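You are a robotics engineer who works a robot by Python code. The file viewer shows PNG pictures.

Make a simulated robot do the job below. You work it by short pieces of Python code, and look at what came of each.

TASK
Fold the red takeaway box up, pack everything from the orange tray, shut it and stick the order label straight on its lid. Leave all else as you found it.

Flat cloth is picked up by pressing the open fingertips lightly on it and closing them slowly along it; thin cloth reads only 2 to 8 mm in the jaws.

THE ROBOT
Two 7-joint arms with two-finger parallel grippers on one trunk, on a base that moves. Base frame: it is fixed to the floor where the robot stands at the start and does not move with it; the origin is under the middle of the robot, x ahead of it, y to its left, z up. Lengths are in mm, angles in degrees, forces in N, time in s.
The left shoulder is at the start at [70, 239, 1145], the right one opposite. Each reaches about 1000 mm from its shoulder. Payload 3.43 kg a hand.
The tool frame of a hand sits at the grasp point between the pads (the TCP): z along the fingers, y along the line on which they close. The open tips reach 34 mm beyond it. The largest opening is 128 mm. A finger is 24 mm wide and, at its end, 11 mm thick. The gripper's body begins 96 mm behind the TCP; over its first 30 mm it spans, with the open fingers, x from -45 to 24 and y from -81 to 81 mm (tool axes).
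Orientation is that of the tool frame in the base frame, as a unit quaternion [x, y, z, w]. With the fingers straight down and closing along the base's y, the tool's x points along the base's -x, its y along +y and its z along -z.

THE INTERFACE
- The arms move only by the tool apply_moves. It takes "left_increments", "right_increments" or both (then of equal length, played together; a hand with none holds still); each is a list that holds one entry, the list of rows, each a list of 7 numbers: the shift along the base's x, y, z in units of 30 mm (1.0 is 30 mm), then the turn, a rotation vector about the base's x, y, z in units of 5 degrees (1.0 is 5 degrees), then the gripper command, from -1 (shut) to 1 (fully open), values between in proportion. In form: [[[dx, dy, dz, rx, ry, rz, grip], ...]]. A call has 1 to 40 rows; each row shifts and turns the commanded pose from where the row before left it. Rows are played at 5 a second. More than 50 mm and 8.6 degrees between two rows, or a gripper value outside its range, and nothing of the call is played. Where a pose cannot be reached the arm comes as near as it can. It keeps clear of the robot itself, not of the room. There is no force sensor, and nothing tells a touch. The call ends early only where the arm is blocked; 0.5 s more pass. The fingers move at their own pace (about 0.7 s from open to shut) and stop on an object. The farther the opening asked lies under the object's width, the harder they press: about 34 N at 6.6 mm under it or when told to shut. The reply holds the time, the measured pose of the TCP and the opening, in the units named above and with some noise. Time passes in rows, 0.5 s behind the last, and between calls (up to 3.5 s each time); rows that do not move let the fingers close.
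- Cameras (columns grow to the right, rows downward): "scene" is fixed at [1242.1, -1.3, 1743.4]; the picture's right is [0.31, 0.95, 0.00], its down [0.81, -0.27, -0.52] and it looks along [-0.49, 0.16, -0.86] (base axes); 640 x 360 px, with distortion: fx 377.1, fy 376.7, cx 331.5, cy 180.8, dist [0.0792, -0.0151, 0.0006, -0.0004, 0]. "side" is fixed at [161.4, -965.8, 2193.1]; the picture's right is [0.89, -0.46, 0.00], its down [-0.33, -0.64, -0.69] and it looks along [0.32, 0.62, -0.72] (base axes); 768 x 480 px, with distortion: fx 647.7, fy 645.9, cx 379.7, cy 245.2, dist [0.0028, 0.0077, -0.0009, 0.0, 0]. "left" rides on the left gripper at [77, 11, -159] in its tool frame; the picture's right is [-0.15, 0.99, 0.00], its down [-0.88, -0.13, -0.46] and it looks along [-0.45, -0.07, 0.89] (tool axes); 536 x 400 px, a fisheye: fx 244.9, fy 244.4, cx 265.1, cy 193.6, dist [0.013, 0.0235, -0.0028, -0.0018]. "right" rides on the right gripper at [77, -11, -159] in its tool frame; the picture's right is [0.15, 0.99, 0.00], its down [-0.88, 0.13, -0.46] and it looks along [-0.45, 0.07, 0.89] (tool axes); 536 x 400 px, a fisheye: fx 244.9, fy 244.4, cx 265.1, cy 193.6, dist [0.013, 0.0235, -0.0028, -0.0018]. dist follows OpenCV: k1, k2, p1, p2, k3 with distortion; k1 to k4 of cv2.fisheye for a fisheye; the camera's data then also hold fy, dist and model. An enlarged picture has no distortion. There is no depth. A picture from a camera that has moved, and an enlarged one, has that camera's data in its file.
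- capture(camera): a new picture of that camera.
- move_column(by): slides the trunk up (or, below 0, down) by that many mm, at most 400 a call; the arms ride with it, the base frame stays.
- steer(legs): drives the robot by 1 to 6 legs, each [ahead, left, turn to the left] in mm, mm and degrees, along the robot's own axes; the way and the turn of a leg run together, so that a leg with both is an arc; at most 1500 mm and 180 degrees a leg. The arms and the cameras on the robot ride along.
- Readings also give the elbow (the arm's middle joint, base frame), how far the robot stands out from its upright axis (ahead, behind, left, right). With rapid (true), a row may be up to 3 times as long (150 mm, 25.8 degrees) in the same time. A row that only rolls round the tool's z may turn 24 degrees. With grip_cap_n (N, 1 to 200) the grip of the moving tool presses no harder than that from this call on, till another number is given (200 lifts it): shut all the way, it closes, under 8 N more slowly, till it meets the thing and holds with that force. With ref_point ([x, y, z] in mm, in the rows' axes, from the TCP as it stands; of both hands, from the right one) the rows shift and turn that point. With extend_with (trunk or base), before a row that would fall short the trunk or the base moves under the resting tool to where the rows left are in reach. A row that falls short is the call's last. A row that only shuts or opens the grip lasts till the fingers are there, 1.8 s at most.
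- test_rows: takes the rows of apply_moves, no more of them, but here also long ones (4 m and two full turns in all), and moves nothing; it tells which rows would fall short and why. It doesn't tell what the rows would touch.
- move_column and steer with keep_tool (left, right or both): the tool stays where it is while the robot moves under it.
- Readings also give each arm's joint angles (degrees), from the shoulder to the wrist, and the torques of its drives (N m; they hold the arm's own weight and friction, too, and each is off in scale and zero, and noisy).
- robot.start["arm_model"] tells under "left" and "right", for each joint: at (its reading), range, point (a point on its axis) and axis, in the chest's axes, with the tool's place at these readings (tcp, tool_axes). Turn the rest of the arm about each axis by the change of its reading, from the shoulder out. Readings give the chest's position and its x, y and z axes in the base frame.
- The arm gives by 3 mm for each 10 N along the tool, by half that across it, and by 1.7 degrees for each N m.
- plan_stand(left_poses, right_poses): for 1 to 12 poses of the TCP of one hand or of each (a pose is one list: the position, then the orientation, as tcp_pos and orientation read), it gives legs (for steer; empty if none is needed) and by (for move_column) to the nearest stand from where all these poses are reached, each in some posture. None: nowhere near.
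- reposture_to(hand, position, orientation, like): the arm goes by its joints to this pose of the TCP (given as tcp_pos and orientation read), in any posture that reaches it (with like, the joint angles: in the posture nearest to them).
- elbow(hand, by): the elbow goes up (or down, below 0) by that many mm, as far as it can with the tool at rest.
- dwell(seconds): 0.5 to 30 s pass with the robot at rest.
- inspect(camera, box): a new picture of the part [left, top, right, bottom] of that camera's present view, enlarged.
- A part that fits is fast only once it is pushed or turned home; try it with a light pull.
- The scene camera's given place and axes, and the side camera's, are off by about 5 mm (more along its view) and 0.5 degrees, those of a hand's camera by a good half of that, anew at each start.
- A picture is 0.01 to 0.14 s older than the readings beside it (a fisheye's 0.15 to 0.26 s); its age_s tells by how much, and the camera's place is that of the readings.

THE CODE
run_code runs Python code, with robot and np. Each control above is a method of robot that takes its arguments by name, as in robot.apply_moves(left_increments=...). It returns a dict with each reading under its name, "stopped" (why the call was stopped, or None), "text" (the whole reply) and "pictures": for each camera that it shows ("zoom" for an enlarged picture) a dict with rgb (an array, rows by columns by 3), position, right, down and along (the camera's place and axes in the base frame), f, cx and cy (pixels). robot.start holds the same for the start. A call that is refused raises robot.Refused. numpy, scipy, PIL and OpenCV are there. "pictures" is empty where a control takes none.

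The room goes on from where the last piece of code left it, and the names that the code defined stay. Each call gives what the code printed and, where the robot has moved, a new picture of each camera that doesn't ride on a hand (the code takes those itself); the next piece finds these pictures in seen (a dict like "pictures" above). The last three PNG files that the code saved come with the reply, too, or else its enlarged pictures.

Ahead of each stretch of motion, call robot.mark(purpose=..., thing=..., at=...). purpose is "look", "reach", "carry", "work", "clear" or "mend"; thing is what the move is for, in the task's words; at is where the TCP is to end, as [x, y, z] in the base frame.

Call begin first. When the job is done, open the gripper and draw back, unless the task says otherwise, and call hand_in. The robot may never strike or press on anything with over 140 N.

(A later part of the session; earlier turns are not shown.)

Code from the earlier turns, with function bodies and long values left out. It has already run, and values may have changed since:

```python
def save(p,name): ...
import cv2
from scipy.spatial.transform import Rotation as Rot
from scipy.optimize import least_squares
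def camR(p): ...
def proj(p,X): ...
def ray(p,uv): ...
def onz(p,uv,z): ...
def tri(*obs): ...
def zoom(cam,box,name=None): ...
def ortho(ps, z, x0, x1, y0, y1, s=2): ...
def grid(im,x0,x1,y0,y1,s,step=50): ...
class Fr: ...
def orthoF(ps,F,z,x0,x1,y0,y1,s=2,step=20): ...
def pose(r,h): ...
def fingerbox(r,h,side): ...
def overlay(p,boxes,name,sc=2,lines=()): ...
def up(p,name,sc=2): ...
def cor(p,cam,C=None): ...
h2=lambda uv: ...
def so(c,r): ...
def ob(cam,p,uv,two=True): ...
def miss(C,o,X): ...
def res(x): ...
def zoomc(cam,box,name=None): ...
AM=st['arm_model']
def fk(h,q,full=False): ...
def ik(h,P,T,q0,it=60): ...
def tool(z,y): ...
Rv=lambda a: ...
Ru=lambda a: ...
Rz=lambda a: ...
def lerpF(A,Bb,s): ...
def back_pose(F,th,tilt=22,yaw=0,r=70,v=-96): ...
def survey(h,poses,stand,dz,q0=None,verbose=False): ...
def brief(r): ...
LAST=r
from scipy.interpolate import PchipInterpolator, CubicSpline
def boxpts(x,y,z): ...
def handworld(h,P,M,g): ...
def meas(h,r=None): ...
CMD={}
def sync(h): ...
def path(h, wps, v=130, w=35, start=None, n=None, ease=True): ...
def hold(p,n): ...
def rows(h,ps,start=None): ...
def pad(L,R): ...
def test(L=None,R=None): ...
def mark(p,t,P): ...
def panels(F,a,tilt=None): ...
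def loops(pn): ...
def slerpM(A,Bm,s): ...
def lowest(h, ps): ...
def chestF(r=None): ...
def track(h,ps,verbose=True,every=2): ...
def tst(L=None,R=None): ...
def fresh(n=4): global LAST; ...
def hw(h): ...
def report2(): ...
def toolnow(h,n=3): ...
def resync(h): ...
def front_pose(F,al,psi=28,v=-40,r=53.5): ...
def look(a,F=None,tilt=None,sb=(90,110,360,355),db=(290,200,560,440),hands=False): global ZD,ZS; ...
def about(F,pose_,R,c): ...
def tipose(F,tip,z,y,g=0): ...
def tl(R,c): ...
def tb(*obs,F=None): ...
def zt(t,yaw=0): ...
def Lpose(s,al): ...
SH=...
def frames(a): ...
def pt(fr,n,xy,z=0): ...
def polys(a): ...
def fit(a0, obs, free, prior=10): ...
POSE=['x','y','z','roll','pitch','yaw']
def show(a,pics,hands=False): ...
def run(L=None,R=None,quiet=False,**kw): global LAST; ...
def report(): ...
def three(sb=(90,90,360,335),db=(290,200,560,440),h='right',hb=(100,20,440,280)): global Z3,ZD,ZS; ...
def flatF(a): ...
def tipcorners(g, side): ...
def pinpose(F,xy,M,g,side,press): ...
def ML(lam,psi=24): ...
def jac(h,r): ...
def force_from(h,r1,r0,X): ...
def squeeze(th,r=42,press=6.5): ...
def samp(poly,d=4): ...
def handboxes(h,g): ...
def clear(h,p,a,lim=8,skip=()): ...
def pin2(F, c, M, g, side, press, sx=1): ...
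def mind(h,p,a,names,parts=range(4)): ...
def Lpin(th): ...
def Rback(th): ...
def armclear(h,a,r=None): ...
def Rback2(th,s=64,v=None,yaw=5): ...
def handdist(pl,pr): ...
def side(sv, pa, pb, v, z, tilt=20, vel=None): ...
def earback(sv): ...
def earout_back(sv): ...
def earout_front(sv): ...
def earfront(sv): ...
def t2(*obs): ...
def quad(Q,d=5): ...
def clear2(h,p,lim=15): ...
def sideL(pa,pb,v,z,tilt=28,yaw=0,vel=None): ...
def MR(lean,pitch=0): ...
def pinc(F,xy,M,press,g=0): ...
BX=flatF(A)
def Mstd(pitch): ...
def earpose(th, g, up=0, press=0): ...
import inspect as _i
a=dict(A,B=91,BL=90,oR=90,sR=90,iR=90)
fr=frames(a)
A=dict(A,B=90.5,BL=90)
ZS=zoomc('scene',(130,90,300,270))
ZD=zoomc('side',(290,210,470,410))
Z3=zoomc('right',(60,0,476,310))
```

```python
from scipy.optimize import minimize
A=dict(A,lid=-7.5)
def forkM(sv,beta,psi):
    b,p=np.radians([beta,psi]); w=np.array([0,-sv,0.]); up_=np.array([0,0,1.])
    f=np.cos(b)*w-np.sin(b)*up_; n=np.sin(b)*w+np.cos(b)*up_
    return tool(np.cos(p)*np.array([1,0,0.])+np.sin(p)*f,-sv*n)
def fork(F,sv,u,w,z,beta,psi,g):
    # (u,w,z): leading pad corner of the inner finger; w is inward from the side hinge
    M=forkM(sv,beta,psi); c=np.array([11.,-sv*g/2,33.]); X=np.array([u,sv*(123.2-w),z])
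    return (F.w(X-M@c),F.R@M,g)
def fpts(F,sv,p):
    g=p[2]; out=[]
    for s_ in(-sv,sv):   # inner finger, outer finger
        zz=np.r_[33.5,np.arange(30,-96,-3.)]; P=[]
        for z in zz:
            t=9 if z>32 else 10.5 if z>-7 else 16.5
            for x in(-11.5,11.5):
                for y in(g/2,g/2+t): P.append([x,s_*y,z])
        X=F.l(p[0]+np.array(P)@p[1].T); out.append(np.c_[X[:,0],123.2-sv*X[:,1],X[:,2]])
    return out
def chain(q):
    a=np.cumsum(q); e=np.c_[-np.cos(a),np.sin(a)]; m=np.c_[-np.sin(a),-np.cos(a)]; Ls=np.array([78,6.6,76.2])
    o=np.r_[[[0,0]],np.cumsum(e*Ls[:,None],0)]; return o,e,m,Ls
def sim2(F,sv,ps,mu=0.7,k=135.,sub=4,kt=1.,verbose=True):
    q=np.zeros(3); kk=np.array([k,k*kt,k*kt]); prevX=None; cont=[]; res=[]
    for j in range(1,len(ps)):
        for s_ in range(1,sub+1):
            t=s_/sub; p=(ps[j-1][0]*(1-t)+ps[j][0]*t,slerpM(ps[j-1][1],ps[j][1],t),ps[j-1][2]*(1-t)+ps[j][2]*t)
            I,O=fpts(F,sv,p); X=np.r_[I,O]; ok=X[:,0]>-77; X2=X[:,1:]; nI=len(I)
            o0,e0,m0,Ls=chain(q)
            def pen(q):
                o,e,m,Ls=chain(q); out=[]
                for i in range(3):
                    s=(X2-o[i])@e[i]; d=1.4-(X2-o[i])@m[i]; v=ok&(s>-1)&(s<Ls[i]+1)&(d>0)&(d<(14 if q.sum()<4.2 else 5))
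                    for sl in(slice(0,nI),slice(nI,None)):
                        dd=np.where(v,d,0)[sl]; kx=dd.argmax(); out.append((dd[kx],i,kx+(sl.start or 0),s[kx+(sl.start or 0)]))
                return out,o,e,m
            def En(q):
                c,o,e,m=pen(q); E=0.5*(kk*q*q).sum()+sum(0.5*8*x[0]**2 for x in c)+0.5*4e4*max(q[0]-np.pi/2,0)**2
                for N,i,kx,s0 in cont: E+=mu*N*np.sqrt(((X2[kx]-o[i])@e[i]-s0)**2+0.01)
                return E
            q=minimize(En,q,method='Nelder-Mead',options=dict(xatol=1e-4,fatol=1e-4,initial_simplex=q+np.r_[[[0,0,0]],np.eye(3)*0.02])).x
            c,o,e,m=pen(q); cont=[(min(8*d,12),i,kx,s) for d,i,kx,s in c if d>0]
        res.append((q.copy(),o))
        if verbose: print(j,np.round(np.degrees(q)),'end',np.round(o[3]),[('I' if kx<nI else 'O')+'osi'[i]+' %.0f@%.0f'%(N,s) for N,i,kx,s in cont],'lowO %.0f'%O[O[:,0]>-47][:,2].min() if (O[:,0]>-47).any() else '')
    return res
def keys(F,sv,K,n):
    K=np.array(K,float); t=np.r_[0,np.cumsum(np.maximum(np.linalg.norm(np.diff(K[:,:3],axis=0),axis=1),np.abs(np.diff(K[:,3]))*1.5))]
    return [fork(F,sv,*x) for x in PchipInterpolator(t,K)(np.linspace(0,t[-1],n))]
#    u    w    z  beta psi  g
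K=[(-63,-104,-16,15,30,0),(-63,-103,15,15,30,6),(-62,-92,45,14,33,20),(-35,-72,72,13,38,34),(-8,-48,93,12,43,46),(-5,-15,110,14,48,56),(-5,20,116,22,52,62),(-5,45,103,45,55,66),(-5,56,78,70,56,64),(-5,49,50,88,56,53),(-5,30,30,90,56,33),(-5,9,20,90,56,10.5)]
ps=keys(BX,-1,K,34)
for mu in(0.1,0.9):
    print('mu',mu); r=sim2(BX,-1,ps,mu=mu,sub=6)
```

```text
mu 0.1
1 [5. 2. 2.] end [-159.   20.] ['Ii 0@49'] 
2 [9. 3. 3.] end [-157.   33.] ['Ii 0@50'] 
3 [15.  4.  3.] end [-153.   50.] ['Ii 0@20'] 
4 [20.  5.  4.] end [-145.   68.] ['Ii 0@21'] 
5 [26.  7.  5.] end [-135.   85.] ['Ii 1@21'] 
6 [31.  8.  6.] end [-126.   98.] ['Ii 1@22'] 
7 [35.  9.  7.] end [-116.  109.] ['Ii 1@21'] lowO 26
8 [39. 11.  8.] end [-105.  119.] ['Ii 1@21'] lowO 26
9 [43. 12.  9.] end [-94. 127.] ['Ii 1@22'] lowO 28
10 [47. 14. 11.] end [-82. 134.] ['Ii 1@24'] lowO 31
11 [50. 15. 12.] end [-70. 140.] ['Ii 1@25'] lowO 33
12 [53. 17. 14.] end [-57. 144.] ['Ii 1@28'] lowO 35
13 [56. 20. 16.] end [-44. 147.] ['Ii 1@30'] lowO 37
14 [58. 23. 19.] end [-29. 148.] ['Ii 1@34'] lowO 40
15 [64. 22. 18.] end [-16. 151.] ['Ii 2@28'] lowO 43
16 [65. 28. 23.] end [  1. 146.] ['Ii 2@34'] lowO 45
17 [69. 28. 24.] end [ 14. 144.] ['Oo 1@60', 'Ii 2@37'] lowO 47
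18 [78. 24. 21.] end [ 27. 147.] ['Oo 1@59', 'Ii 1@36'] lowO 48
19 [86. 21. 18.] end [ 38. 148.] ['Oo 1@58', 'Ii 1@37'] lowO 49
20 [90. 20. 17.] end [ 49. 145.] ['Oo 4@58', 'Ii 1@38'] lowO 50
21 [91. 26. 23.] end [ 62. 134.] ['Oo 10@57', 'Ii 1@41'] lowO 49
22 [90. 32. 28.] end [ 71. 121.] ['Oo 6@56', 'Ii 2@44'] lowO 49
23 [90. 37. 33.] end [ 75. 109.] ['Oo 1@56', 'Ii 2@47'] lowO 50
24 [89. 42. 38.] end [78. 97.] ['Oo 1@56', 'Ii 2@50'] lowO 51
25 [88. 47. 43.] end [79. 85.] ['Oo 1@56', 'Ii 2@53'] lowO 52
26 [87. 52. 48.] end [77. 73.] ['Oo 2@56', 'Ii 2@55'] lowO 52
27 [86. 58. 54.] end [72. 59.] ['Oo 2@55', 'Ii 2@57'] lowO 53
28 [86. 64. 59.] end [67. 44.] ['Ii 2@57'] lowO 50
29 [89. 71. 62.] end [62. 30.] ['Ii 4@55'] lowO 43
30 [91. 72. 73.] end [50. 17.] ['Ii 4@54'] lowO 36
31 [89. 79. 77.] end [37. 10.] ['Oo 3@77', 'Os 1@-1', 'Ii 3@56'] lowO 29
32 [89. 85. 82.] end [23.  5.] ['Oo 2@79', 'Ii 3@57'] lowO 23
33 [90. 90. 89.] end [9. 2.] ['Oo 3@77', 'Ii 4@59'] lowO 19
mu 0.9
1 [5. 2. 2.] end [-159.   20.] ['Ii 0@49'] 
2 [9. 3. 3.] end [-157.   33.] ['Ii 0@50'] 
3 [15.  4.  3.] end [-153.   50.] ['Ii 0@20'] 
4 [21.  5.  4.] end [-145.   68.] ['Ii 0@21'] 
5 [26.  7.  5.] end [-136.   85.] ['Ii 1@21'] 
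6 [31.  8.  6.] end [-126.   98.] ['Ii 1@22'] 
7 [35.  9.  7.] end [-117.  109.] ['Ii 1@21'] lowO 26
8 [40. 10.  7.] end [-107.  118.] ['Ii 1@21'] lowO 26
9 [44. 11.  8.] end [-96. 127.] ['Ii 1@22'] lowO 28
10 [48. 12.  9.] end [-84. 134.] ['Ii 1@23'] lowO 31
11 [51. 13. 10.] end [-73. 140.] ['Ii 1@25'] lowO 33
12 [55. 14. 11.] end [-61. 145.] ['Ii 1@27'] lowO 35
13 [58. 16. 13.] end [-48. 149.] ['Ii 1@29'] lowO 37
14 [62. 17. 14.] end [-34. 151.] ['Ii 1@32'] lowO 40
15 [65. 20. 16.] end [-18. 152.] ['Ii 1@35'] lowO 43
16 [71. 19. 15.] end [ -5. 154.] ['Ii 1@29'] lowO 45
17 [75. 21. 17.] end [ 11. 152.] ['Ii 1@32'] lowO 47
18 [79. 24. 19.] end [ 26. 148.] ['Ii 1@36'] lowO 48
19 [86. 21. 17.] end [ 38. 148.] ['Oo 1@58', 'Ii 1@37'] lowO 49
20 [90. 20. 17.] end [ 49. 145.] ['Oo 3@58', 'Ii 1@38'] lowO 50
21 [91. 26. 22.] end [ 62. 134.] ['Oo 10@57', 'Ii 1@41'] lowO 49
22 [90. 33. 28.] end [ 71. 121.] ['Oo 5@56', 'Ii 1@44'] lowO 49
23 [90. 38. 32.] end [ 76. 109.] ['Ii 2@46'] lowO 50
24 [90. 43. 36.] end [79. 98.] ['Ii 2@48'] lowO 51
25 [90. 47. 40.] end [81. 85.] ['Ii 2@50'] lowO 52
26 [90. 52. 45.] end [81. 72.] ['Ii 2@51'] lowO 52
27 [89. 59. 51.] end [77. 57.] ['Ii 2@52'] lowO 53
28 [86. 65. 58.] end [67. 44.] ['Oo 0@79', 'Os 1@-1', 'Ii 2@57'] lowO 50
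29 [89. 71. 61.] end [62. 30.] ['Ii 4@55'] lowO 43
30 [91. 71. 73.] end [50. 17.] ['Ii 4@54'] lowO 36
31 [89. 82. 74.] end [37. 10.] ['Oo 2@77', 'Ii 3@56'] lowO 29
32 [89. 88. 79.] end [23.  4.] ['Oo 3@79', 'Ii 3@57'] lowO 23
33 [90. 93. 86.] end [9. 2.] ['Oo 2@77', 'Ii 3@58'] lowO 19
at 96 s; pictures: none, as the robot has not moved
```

```python
def forkO(F,sv,u,w,z,beta,psi,g):
    b=np.radians(beta); return fork(F,sv,u,w+g*np.sin(b),z+g*np.cos(b),beta,psi,g)
def keysO(F,sv,K,v=70,wv=30):
    K=np.array(K,float); P=[forkO(F,sv,*k) for k in K]
    t=np.r_[0,np.cumsum([max(np.linalg.norm(b[0]-a[0])/v,np.degrees(Rot.from_matrix(b[1]@a[1].T).magnitude())/wv,abs(b[2]-a[2])/60) for a,b in zip(P,P[1:])])]
    n=int(np.ceil(t[-1]*5))+1; wt=np.ones(n); wt[0]=wt[-1]=.5
    return [forkO(F,sv,*x) for x in PchipInterpolator(t,K)(np.clip(np.cumsum(wt)/wt.sum()*t[-1],0,t[-1]))]
#     u    wO   zO  beta psi  g
KL=[(-63,-104,-18,15,30,0),(-63,-104,10,15,30,5),(-62,-96,26,15,33,20),(-35,-80,39,15,38,34),(-8,-58,48,15,43,46),(-5,-28,55,16,48,56),(-5,-3.5,57,24,52,62),(-5,-3.5,56,45,55,66),(-5,-3.5,56,70,56,64),(-5,-3.5,48,88,56,52)]
st=forkO(BX,-1,*KL[0]); LIFT=keysO(BX,-1,KL)
P0,M0,_=CMD['right']; Ms=st[1]
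def tp(tip,M,g=0): return (BX.w(tip)-34*M[:,2],M,g)
w1=tp([2,-20,45],slerpM(M0,Ms,0.03)); w2=tp([-25,-85,112],slerpM(M0,Ms,0.25)); w3=tp([-85,-190,85],slerpM(M0,Ms,0.65)); 
pre=forkO(BX,-1,-100,-112,-14,15,30,0); w4=forkO(BX,-1,-104,-108,15,17,31,0)
GO=path('right',[w1,w2,w3,w4,pre],v=170,w=38)
print(len(GO),len(LIFT)); print(tst(R=GO+[st]+LIFT))
for i,p in enumerate(GO+[st]): print(i,BX.l(p[0]+34*p[1][:,2]),clear('right',p,A,12),handdist(CMD['left'],p) if i<6 else '')
track('right',GO+[st]+LIFT,every=3)
```

```text
16 26
right hand would fall short: row 5, 6 (row 5: joint 4, 5 at its end (1 is at the shoulder); short by 44.0 mm and 11.0 degrees; another posture of the arm reaches the last
0 [ 8.5 -2.1 16.2] tip+/bot 9, tip-/bot 9, house/lid 9, tip+/table 12, tip-/table 11 (69, 'house', 'cam')
1 [  2.5 -18.6  43.1]  (95, 'house', 'cam')
2 [ -4.  -38.5  70.6]  (103, 'house', 'tip-')
3 [-13.5 -60.4  97.5]  (110, 'house', 'tip+')
4 [-23.9 -82.5 111.7]  (127, 'house', 'tip+')
5 [ -35.2 -104.5  111.4]  (148, 'house', 'tip+')
6 [ -49.4 -127.3  107.7]  
7 [ -64.  -149.7  101.6]  
8 [ -76.5 -170.3   94.1]  
9 [ -84.4 -187.9   86.1]  
10 [ -88.4 -202.9   76.8]  
11 [ -92.1 -216.9   64. ]  
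12 [ -95.2 -228.8   48.1]  
13 [ -97.1 -237.1   29.3]  
14 [ -96.3 -241.8    5.1]  
15 [ -93.6 -243.9  -11.7] tip+/iR 12 
16 [ -56.6 -235.9  -15.7] tip+/iR -1, tip-/iR 9, fing+/iR 10 
0 [  58.   28.  -87.  103. -113.   56.  -15.] elbow [ 401.7 -414.7 -202.4] wrist [ 512.6  -98.3 -246. ] 0 41
3 [  61.   38.  -85.  125. -128.   63.   -6.] elbow [ 379.3 -481.2 -167.1] wrist [ 435.3 -147.7 -168.3] 0 19
6 [  48.   49.  -83.  142. -158.   69.   -9.] elbow [ 296.1 -542.2 -200.2] wrist [ 325.1 -205.5 -186.6] 0 2
9 [ -19.   35.  -22.  144. -164.   54.  -67.] elbow [ -18.1 -478.1 -347.4] wrist [ 229.  -263.  -263.2] 29 0
12 [ -36.   27.   -8.  130. -147.   17. -115.] elbow [-129.7 -431.3 -331.1] wrist [ 183.  -308.4 -369.5] 0 14
15 [ -29.   38.  -26.  111. -133.  -17. -130.] elbow [ -73.1 -494.3 -317. ] wrist [ 175.1 -326.6 -473.9] 0 31
18 [ -25.   37.  -24.  112. -127.  -11. -136.] elbow [ -55.5 -484.2 -331.8] wrist [ 212.2 -319.2 -456.1] 0 32
21 [ -26.   36.  -20.  119. -126.   -2. -135.] elbow [ -57.2 -485.7 -330. ] wrist [ 225.4 -321.  -415.7] 0 25
24 [ -18.   38.  -22.  119. -125.    6. -131.] elbow [ -10.9 -495.2 -336.7] wrist [ 273.8 -321.2 -391.2] 0 25
27 [ -10.   39.  -26.  119. -124.   11. -128.] elbow [  35.1 -501.3 -339.4] wrist [ 313.1 -311.3 -370.4] 0 25
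30 [  -5.   35.  -26.  122. -130.   26. -125.] elbow [  61.9 -474.8 -359.5] wrist [ 337.1 -279.6 -336.5] 0 22
33 [  -0.   30.  -26.  128. -144.   51. -121.] elbow [  95.  -442.9 -377.2] wrist [ 351.  -244.5 -280. ] 0 16
36 [   9.   27.  -35.  132. -158.   74. -116.] elbow [ 157.3 -418.5 -379.6] wrist [ 357.8 -187.8 -234.9] 0 6
39 [  29.   29.  -59.  131. -164.   91. -103.] elbow [ 267.4 -423.  -331.9] wrist [ 361.2 -120.9 -212.4] 15 0
42 [  52.   27.  -88.  127. -161.   99.  -86.] elbow [ 380.4 -403.  -242.4] wrist [ 362.8  -66.1 -218.7] 0 3
at 96 s; pictures: scene, side
```

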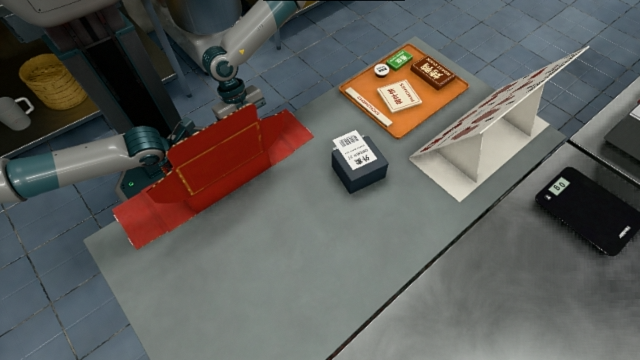

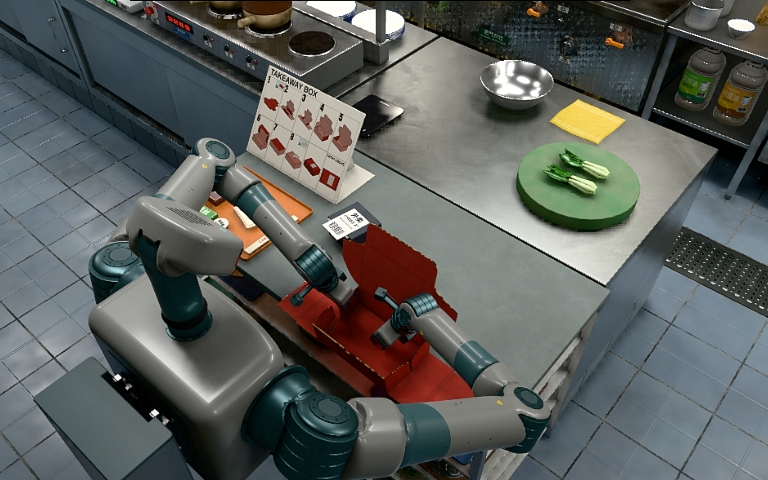

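```python
w1=tp([2,-20,45],slerpM(M0,Ms,0.02)); w2=tp([-8,-85,105],slerpM(M0,Ms,0.08)); w3=tp([-22,-165,95],slerpM(M0,Ms,0.25)); w4=tp([-62,-235,42],slerpM(M0,Ms,0.62)); w5=tp([-100,-246,8],slerpM(M0,Ms,0.9))
pre=forkO(BX,-1,-100,-110,-19,15,30,0)
GO=path('right',[w1,w2,w3,w4,w5,pre],v=170,w=38)
def tstf(L=None,R=None):
    L,R,n=pad(L,R); k=int(np.ceil(n/40)); kw={}
    for h,ps in(('left',L),('right',R)):
        if ps: kw[h+'_increments']=[rows(h,ps[::-1][::k][::-1])]
    return robot.test_rows(**kw)['text'][:420]
print(len(GO),len(LIFT)); print(tstf(R=GO+[st]+LIFT))
for i,p in enumerate(GO+[st]): print(i,BX.l(p[0]+34*p[1][:,2]),clear('right',p,A,12))
track('right',GO+[st]+LIFT,every=2)
print(AM['right']['range'])
```

```text
17 26
every row is in reach
0 [ 8.2 -2.2 16.5] tip+/bot 9, tip-/bot 9, house/lid 9, tip+/table 12, tip-/table 12
1 [  2.3 -19.2  43.9] 
2 [ -2.1 -40.1  72.2] 
3 [ -4.9 -65.   97.5] 
4 [ -9.  -92.5 104.9] 
5 [ -14.3 -126.6  101.8] 
6 [ -20.5 -158.8   96.4] 
7 [ -26.8 -181.3   89.4] 
8 [ -35.2 -200.2   78.4] 
9 [ -44.9 -215.8   65. ] 
10 [ -54.7 -227.9   51.6] 
11 [ -63.7 -236.3   40.1] 
12 [ -76.9 -241.8   31.1] 
13 [ -91.3 -244.9   22.4] 
14 [ -99.7 -246.    11.6] 
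15 [ -97.5 -244.2   -5.5] 
16 [ -93.6 -241.9  -16.7] 
17 [ -56.6 -235.9  -15.7] tip+/iR -1, tip-/iR 9, fing+/iR 10
0 [  58.   28.  -86.  103. -113.   56.  -15.] elbow [ 401.9 -414.7 -202.2] wrist [ 513.4  -98.5 -245.8] 0 41
2 [  62.   35.  -85.  114. -114.   60.  -12.] elbow [ 393.5 -457.8 -171.9] wrist [ 490.2 -134.2 -189.7] 0 30
4 [  63.   43.  -83.  123. -116.   61.  -12.] elbow [ 367.  -507.5 -148.8] wrist [ 463.  -183.4 -157.6] 0 21
6 [  56.   53.  -82.  132. -131.   58.  -15.] elbow [ 303.  -564.7 -150.9] wrist [ 404.7 -243.1 -174.6] 0 12
8 [  41.   60.  -77.  137. -154.   54.  -18.] elbow [ 230.  -596.3 -174.8] wrist [ 339.8 -279.  -214.5] 0 7
10 [  -3.   54.  -38.  137. -164.   47.  -42.] elbow [  77.3 -577.  -266. ] wrist [ 276.2 -303.6 -274.8] 25 0
12 [ -29.   34.  -12.  132. -159.   31.  -85.] elbow [ -77.9 -476.3 -328.6] wrist [ 220.4 -317.3 -339.8] 0 5
14 [ -36.   31.  -12.  122. -145.    6. -114.] elbow [-122.1 -456.  -320.2] wrist [ 176.1 -324.2 -410.1] 0 19
16 [ -29.   37.  -26.  110. -137.  -17. -127.] elbow [ -75.2 -488.1 -321. ] wrist [ 175.1 -324.6 -478.9] 0 27
18 [ -24.   37.  -26.  110. -130.  -13. -132.] elbow [ -49.3 -484.7 -333.6] wrist [ 212.3 -319.5 -470.3] 0 34
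20 [ -26.   36.  -22.  115. -127.   -8. -136.] elbow [ -63.6 -479.4 -332.2] wrist [ 212.7 -318.9 -443. ] 0 29
22 [ -26.   36.  -20.  119. -126.   -2. -135.] elbow [ -57.3 -485.6 -330.1] wrist [ 225.4 -321.  -415.7] 0 25
24 [ -21.   38.  -21.  119. -126.    4. -132.] elbow [ -27.4 -492.1 -334.9] wrist [ 257.8 -321.9 -398.6] 0 25
26 [ -15.   39.  -23.  119. -125.    8. -130.] elbow [   7.4 -498.1 -338.2] wrist [ 290.8 -319.5 -384.5] 0 25
28 [ -10.   39.  -26.  119. -124.   11. -128.] elbow [  35.1 -501.3 -339.3] wrist [ 313.1 -311.3 -370.4] 0 25
30 [  -7.   38.  -27.  120. -126.   18. -126.] elbow [  55.6 -492.6 -347.1] wrist [ 329.6 -294.5 -353.1] 0 24
32 [  -4.   33.  -25.  124. -135.   34. -123.] elbow [  70.  -463.2 -366.7] wrist [ 342.8 -269.3 -318.7] 0 20
34 [  -0.   30.  -26.  128. -144.   51. -121.] elbow [  95.  -442.9 -377.2] wrist [ 351.  -244.5 -280. ] 0 16
36 [   6.   28.  -31.  131. -154.   67. -118.] elbow [ 133.3 -424.  -381.9] wrist [ 355.9 -208.  -247.4] 0 10
38 [  14.   27.  -41.  132. -162.   80. -114.] elbow [ 185.6 -415.8 -372.9] wrist [ 359.4 -166.3 -224.7] 0 2
40 [  29.   29.  -59.  131. -164.   91. -103.] elbow [ 267.4 -423.  -331.9] wrist [ 361.2 -120.9 -212.4] 15 0
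42 [  46.   28.  -81.  128. -164.   99.  -91.] elbow [ 353.2 -410.6 -269.5] wrist [ 362.4  -76.8 -216. ] 0 0
[[-66.0, 170.0], [-23.0, 147.0], [-147.0, 147.0], [2.0, 144.0], [-164.0, 164.0], [-115.0, 115.0], [-172.0, 172.0]]
at 96 s; pictures: scene, side
```

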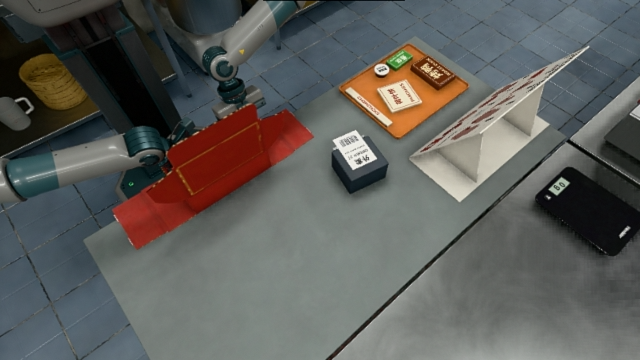

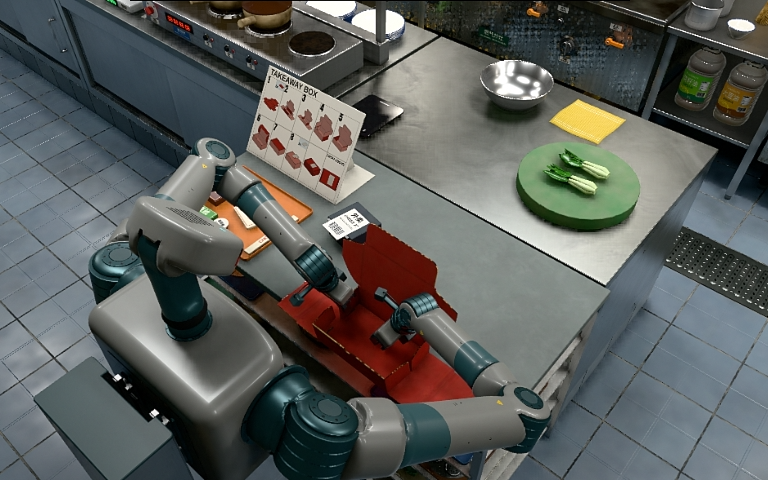

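```python
KL[0]=(-63,-104,-22,15,30,0)
pre=forkO(BX,-1,-92,-108,-22,15,30,0)
GO=path('right',[w1,w2,w3,w4,w5,pre],v=170,w=38)
print([clear('right',p,A,8) for p in GO[-5:]])
mark('reach','right side wall of the red box',pre[0])
run(R=GO)
robot.capture(camera='right')
ZS=zoomc('scene',(90,90,330,305)); ZD=zoomc('side',(290,210,520,440)); Z3=zoomc('right',(90,10,450,290))
show(A,[ZS,ZD,Z3])
```

```text
['', '', '', '', 'tip+/iR 8']
t 100.6
left box [ 16.8 116.3  56.4] err [-0.7 -4.   4.8] rot [ 0.1  0.  -0.4] gap 2.1 q [81, 36, -117, 120, 44, -69, 98] tq [21.12, 0.49, 5.08, 2.52, 0.05, 0.23, 0.17]
right box [-112.6 -258.   -16.1] err [ 2.5 -1.6 -0.8] rot [-0.2 -0.1 -0.2] gap 0.0 q [-30, 32, -19, 109, -161, -13, -106] tq [0.2, 9.61, 3.22, 8.33, 0.1, -0.61, 0.0]
at 101 s; pictures: scene, side, g1.png, g2.png, g3.png
```

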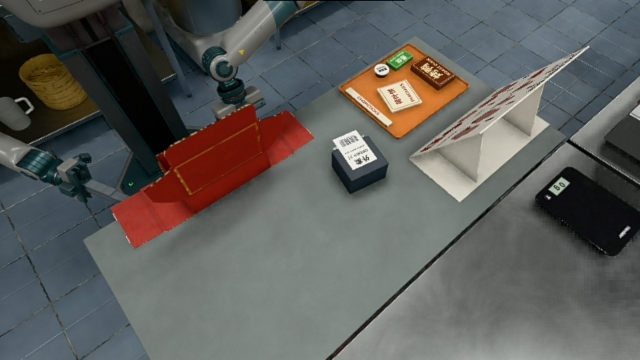

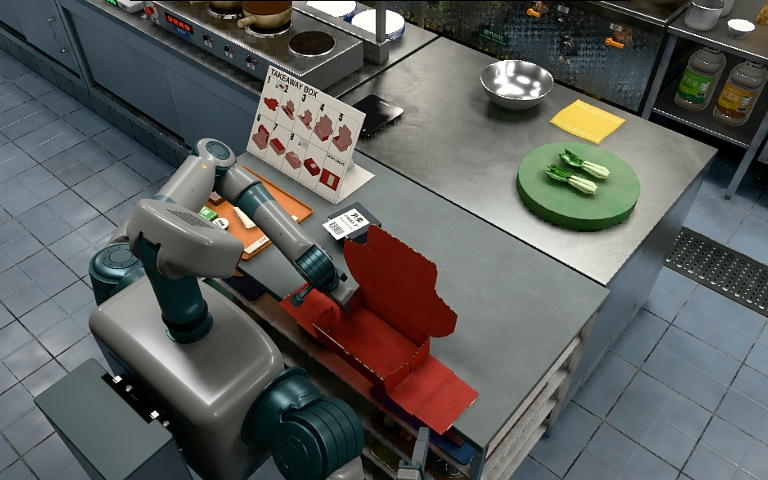

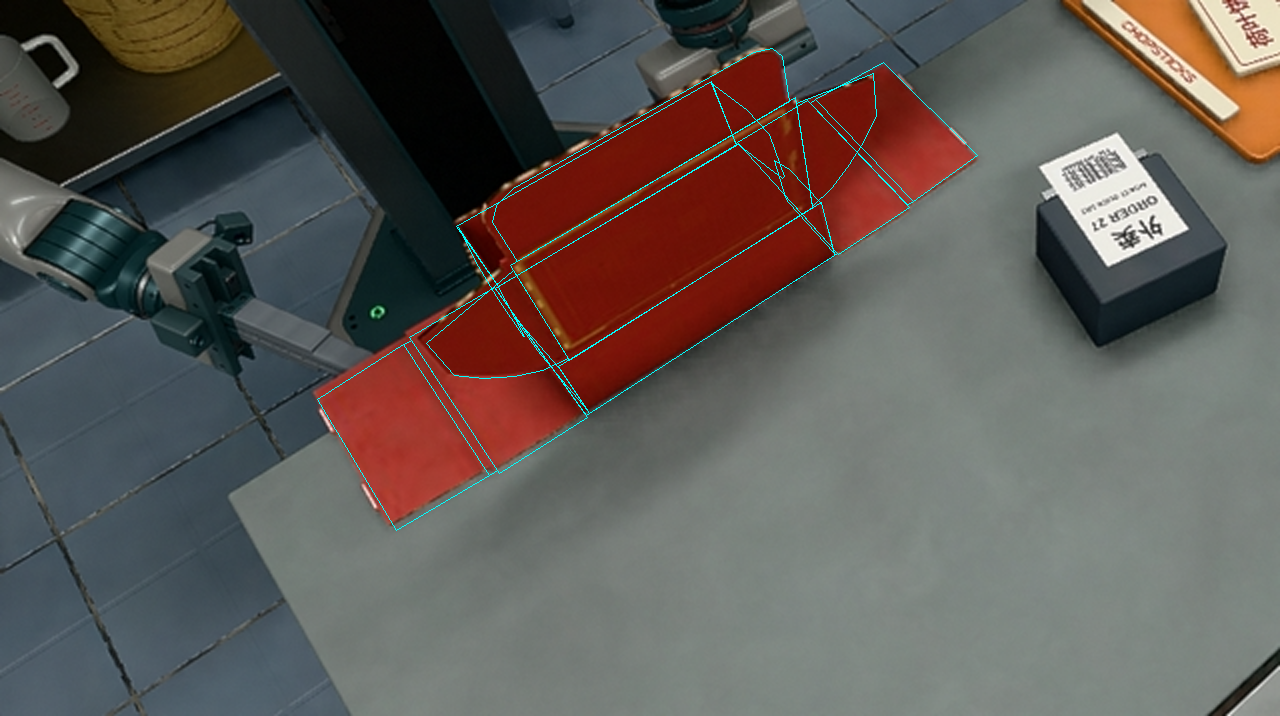

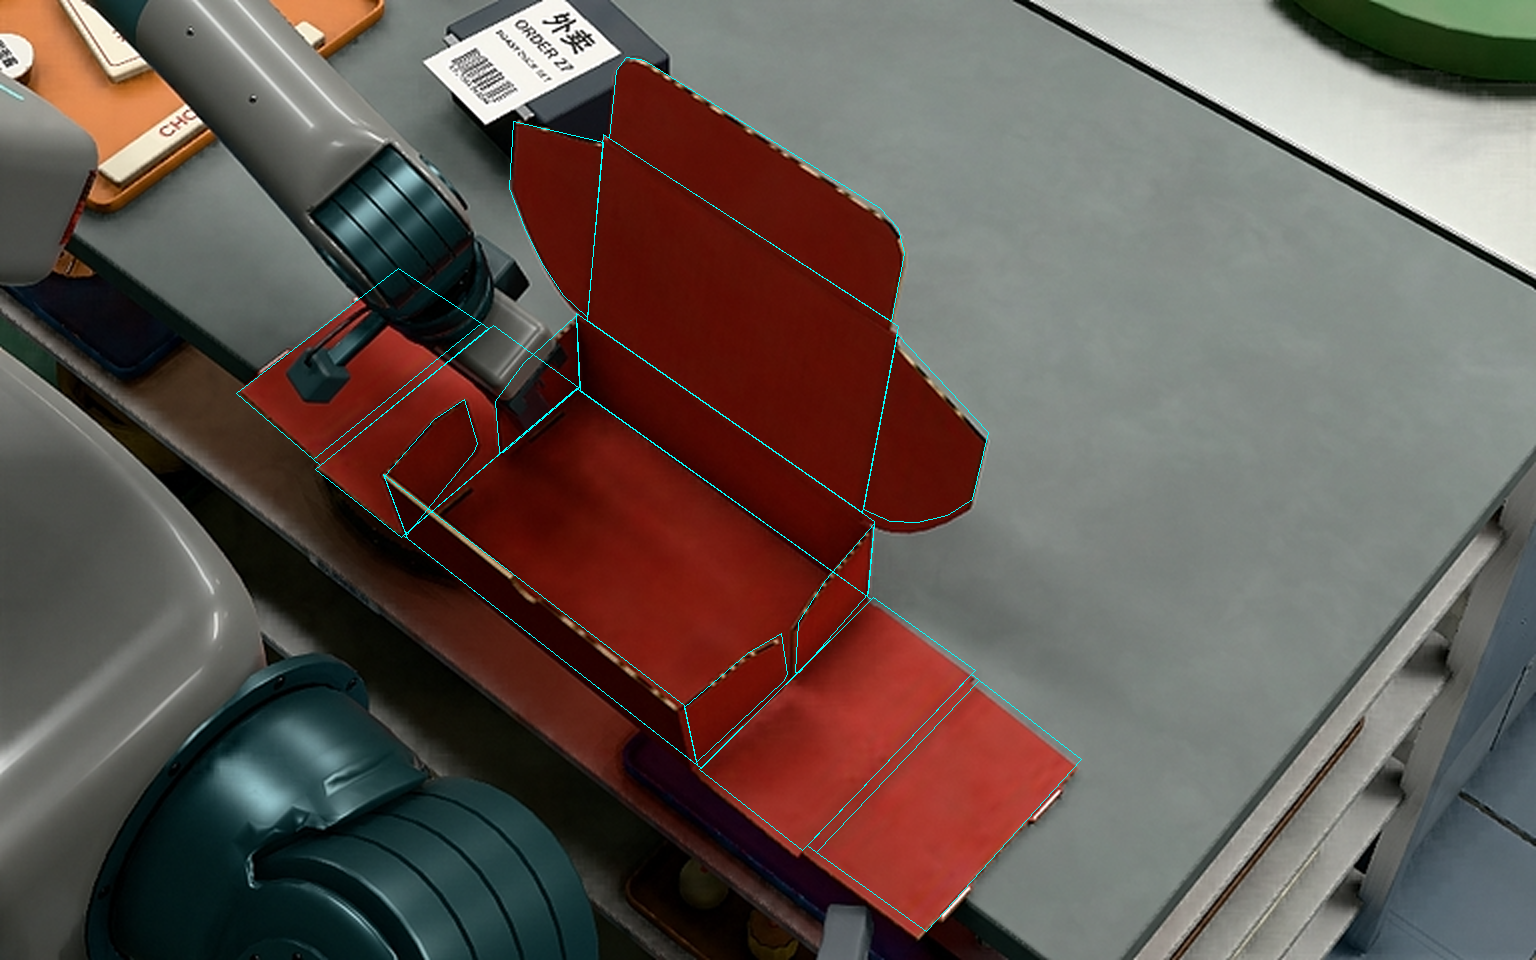

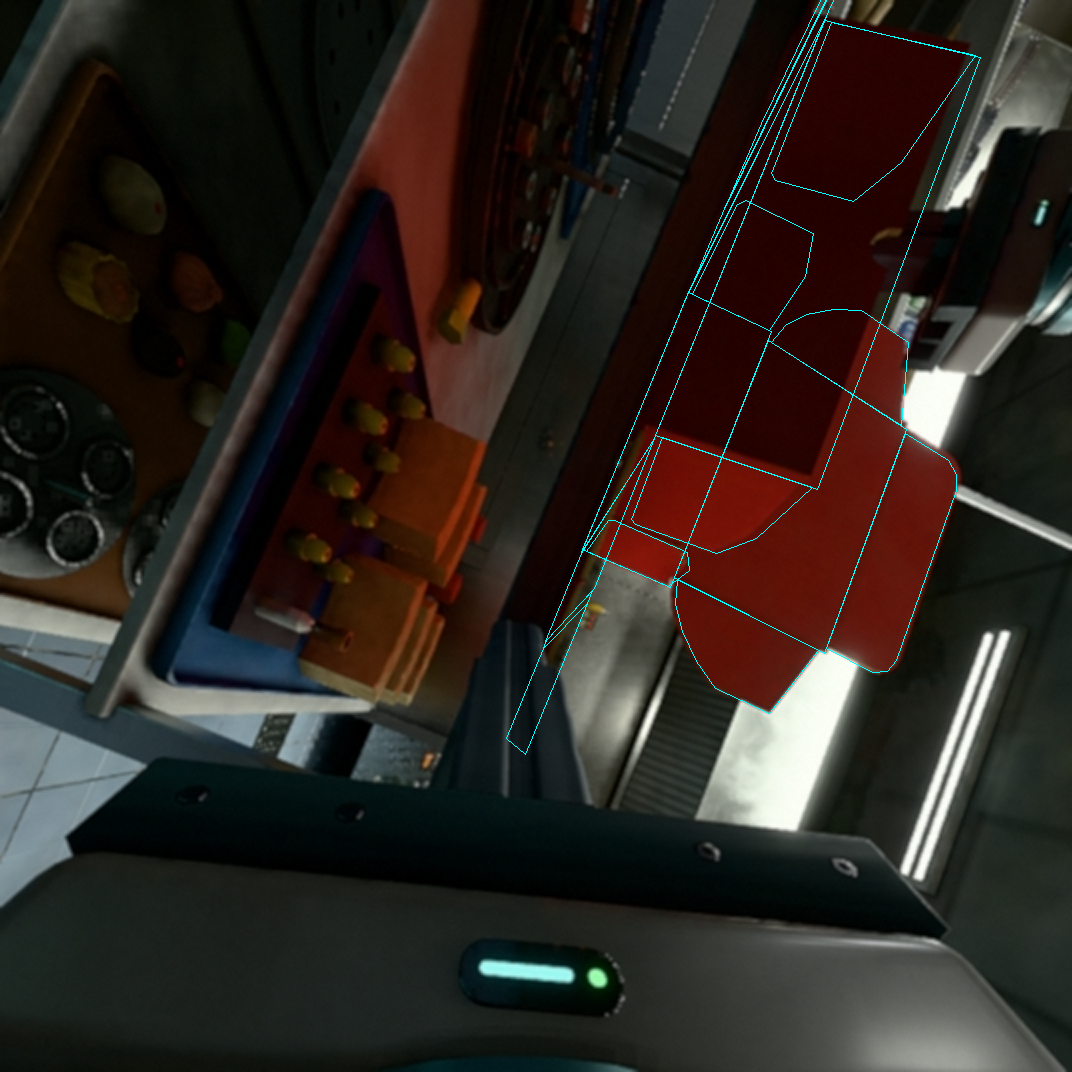

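```python
from scipy.ndimage import map_coordinates, gaussian_filter
def edgefit(a0,pics,free,rng=7,it=3,prior=10,skip=(),quiet=False):
    a=dict(a0)
    for k in range(it):
        fr=frames(a); obs=[]
        for p in pics:
            im=gaussian_filter(p['rgb'].astype(float),(.7,.7,0)); H,W=im.shape[:2]; D=im[...,0]-im[...,1]; Q=D/(im.sum(2)+15)
            mask=np.zeros((H,W),np.uint8); vis={}
            for n in fr:
                sh=np.array(SH[fr[n][3]],float); dn=np.concatenate([np.linspace(x,y,max(2,int(np.linalg.norm(x-y)/6)),endpoint=False) for x,y in zip(sh,np.roll(sh,-1,0))])
                X=pt(fr,n,dn)
                if ((X-p['position'])@np.array(p['along'])<30).any(): continue
                uv=proj(p,X); cv2.fillPoly(mask,[np.round(np.clip(uv,-5000,5000)*16).astype(np.int32)],1,shift=4); vis[n]=(dn,uv)
            for n,(dn,uv) in vis.items():
                if n in skip: continue
                for i in range(len(dn)):
                    c=(uv[i]+uv[(i+1)%len(dn)])/2; t=uv[(i+1)%len(dn)]-uv[i]; L=np.linalg.norm(t)
                    if L<.8 or not(rng+8<c[0]<W-rng-8 and rng+8<c[1]<H-rng-8): continue
                    nr=np.array([t[1],-t[0]])/L; mm=lambda s:mask[int(round(c[1]+s*nr[1])),int(round(c[0]+s*nr[0]))]
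                    if mm(2) and not mm(-2): nr=-nr
                    if not(mm(-2) and mm(-5) and not mm(2) and not mm(5)): continue
                    s=np.arange(-rng-3,rng+3.1,.25); xy=c+s[:,None]*nr; d=map_coordinates(D,xy[:,::-1].T,order=1); q=map_coordinates(Q,xy[:,::-1].T,order=1)
                    g=-np.gradient(d); g[:12]=0; g[-12:]=0; j=g.argmax()
                    if g[j]<1.5 or q[j-12]<.33 or q[j+11]>.13: continue
                    obs.append((p,n,(dn[i]+dn[(i+1)%len(dn)])/2,xy[j],nr))
        grp={}
        for o in obs: grp.setdefault((id(o[0]),o[1]),[]).append(o)
        G=[(v[0][0],v[0][1],np.array([o[2] for o in v]),np.array([o[3] for o in v]),np.array([o[4] for o in v])) for v in grp.values()]
        x0=np.array([a0.get(k_,0.) for k_ in free],float)
        def rs(x):
            b=dict(a0); b.update(zip(free,x)); f=frames(b); r=[]
            for p,n,xy,uv,nr in G:
                X=pt(f,n,xy); r.append(((proj(p,X)-uv)*nr).sum(1)/p['f']*np.linalg.norm(X-p['position'],axis=1))
            return np.r_[np.concatenate(r),(x-x0)/prior]
        s=least_squares(rs,np.array([a.get(k_,0.) for k_ in free],float),loss='soft_l1',f_scale=.8); a.update({k_:float(v) for k_,v in zip(free,s.x)})
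    if not quiet: print({k:round(float(a[k]),1) for k in free},'n',len(obs),'median miss %.2f'%np.median(np.abs(s.fun[:len(obs)])))
    return a
fre=['x','y','yaw','B','lid','F','oR','oL','lidL','lidR','tuck']
for pics in([ZS],[ZD],[ZS,ZD],[ZS,ZD,Z3]): a1=edgefit(A,pics,fre,rng=8)
report2()
show(a1,[ZS,ZD,Z3])
```

```text
Traceback (most recent call last):
  File "code77", line 39, in <module>
    for pics in([ZS],[ZD],[ZS,ZD],[ZS,ZD,Z3]): a1=edgefit(A,pics,fre,rng=8)
                                                  ~~~~~~~^^^^^^^^^^^^^^^^^^
  File "code77", line 35, in edgefit
    s=least_squares(rs,np.array([a.get(k_,0.) for k_ in free],float),loss='soft_l1',f_scale=.8); a.update({k_:float(v) for k_,v in zip(free,s.x)})
  File "code77", line 33, in rs
    X=pt(f,n,xy); r.append(((proj(p,X)-uv)*nr).sum(1)/p['f']*np.linalg.norm(X-p['position'],axis=1))
                                                             ~~~~~~~~~~~~~~^^^^^^^^^^^^^^^^^^^^^^^^
numpy.exceptions.AxisError: axis 1 is out of bounds for array of dimension 1
at 101 s; pictures: none, as the robot has not moved
```

```python
src=_i.getsource(edgefit).replace("X=pt(f,n,xy);","X=np.atleast_2d(pt(f,n,xy));")
exec(src)
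for pics in([ZS],[ZD],[ZS,ZD],[ZS,ZD,Z3]): a1=edgefit(A,pics,fre,rng=8)
report2()
show(a1,[ZS,ZD,Z3])
```

```text
{'x': 502.1, 'y': -315.6, 'yaw': -2.1, 'B': 88.6, 'lid': -4.6, 'F': 75.7, 'oR': 1.8, 'oL': 0.7, 'lidL': 4.1, 'lidR': 5.9, 'tuck': -1.0} n 315 median miss 0.42
{'x': 501.7, 'y': -315.9, 'yaw': -2.0, 'B': 91.8, 'lid': -8.7, 'F': 81.1, 'oR': 0.6, 'oL': 1.5, 'lidL': 1.1, 'lidR': 1.3, 'tuck': -1.1} n 228 median miss 0.36
{'x': 502.0, 'y': -315.8, 'yaw': -2.2, 'B': 92.3, 'lid': -9.7, 'F': 75.8, 'oR': 1.1, 'oL': 1.1, 'lidL': 2.0, 'lidR': 1.1, 'tuck': -0.3} n 541 median miss 0.43
{'x': 501.9, 'y': -315.6, 'yaw': -2.2, 'B': 92.4, 'lid': -9.8, 'F': 78.4, 'oR': 1.0, 'oL': 0.9, 'lidL': 2.0, 'lidR': 0.2, 'tuck': 0.1} n 658 median miss 0.46
left settled [ 16.2 117.1  56.2] err [-1.2 -3.2  4.6] rot [ 0.   0.1 -0.5]
right settled [-112.4 -257.8  -17.6] err [ 2.7 -1.4 -2.4] rot [-0.1 -0.1 -0.1]
at 101 s; pictures: g1.png, g2.png, g3.png
```

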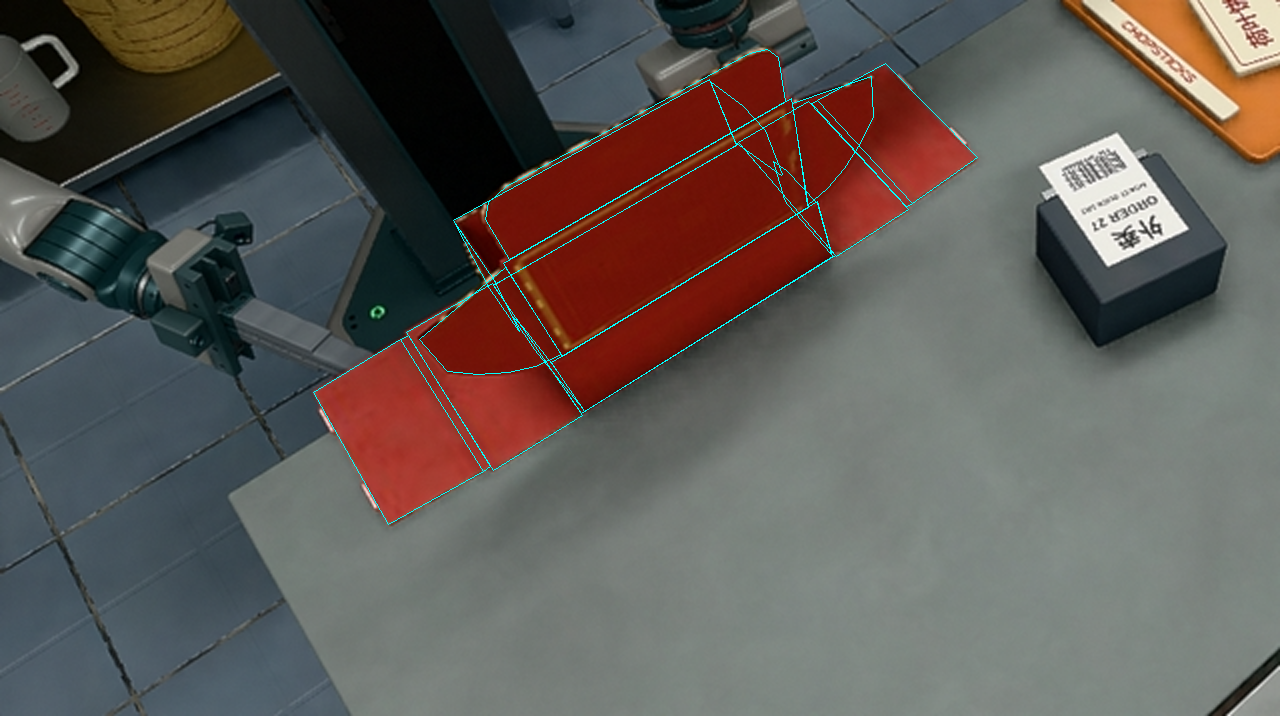

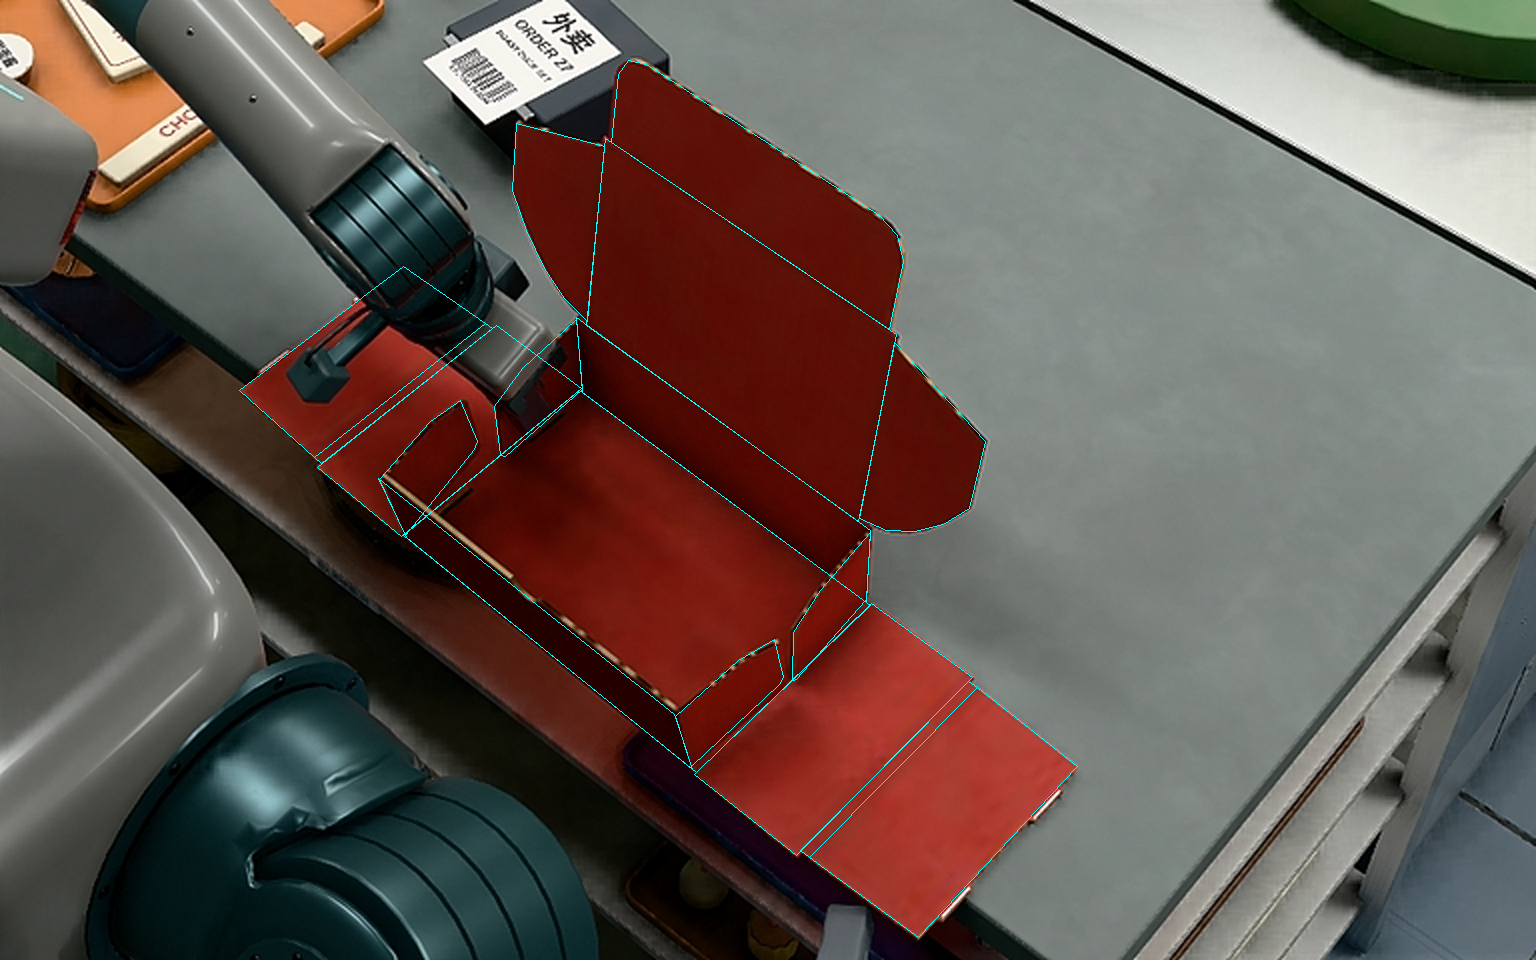

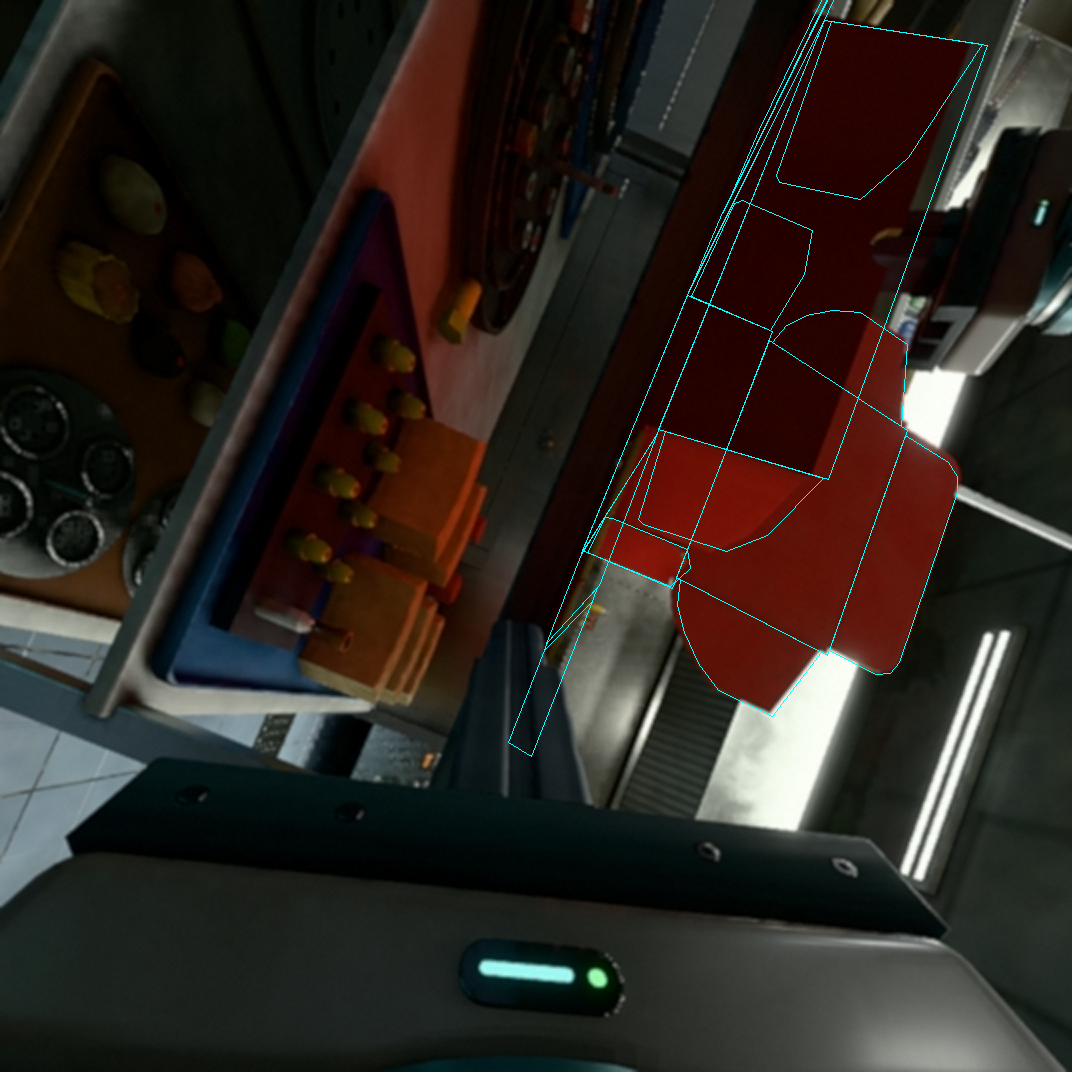

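```python
A=dict(A,x=501.9,y=-315.7,yaw=-2.15,B=91.6,lid=-8.8,oR=.6,oL=1,lidL=1.5,lidR=1); BX=flatF(A)
resync('right')
KL=[(-55,-104,-20,15,30,0),(-55,-104,8,15,30,4),(-54,-96,26,15,33,20),(-30,-80,39,15,38,34),(-6,-58,48,15,43,46),(-5,-28,55,16,48,56),(-5,-4,57,24,52,62),(-5,-4,56,45,55,66),(-5,-3.5,56,70,56,64),(-5,-3.5,48,88,56,52)]
st=forkO(BX,-1,*KL[0]); INS=path('right',[st],v=70,ease=False); LIFT=keysO(BX,-1,KL,v=65,wv=26)
R=INS+LIFT
print([ (i,clear('right',p,A,6,skip=('oR','sR','iR'))) for i,p in enumerate(R) if clear('right',p,A,6,skip=('oR','sR','iR'))])
wO=[123.2+BX.l(p[0]+p[1]@[11,-p[2]/2,33])[1] for p in R]; i0=next(i for i,w in enumerate(wO) if w>-62); print(len(R),i0,np.round(wO))
L0=CMD['left']; L=[about(BX,L0,Rv(2.5*np.clip((i-i0)/3,0,1)),[78.7,0,0]) for i in range(len(R))]
print(tstf(L,R))
mark('work','right side wall of the red box',R[-1][0])
run(L,R); print(LAST['text'][:200])
robot.capture(camera='right')
three((130,100,300,270),(310,260,460,420),'right',(110,40,430,300))
```

```text
[(18, 'tip-/FR 4, tip-/BR 4'), (19, 'tip-/FR 4, tip-/BR 4'), (20, 'tip-/FR 4, tip-/BR 3'), (21, 'tip-/FR 3, tip-/BR 3'), (22, 'tip-/FR 3, tip-/BR 3'), (23, 'tip-/FR 3, tip-/BR 3'), (24, 'tip-/FR 3, tip-/BR 3'), (25, 'tip-/FR 3, tip-/BR 2'), (26, 'tip-/FR 2, tip-/BR 2'), (27, 'tip-/FR 2, tip-/BR 2'), (28, 'tip-/FR 1, tip-/BR 1'), (29, 'tip-/FR 0, tip-/BR 1'), (30, 'tip-/FR -1, fing-/FR 5, tip-/BR 1'), (31, 'tip-/FR -1, fing-/FR 4, tip-/BR 0')]
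32 13 [-108. -106. -104. -104. -104. -104. -101.  -96.  -91.  -86.  -79.  -73.  -65.  -57.  -46.  -34.  -22.   -9.   -4.   -4.   -4.   -4.   -4.   -4.   -4.   -4.
   -4.   -4.   -4.   -3.   -4.   -4.]
every row is in reach
t 108.2
left box [ 21.7 121.6  58.7] err [ 1.8 -0.1  4.5] rot [ 0.2 -0.8  0. ] gap 2.3 q [82, 35, -117, 119, 47, -68, 97] tq [20.58, -0.94, 5.17, 3.54, 0.62, 0.75, -0.05]
right box [-14.7 -98.7  86.4] err [-0.4  3.2  4. ] rot [-0.3 -0.1 -0.3] gap 52.1 q [52, 26, -88, 129, -161, 103, -84] tq [18.64, 1.34, 8.27, 4.84, -0.35, 0.26, 0.06]
time_s: 108.2
left_tcp_pos: [562.7, 17.9, 881.1]
left_orientation: [-0.178, 0.97, 0.031, 0.16]
left_finger_gap: 2.3
left_joint angles: [82.0, 35.1, -117.2, 119.2, 46.6, -67.6, 97.0]
left_joint torques
at 108 s; pictures: scene, side, g1.png, g2.png, g3.png
```

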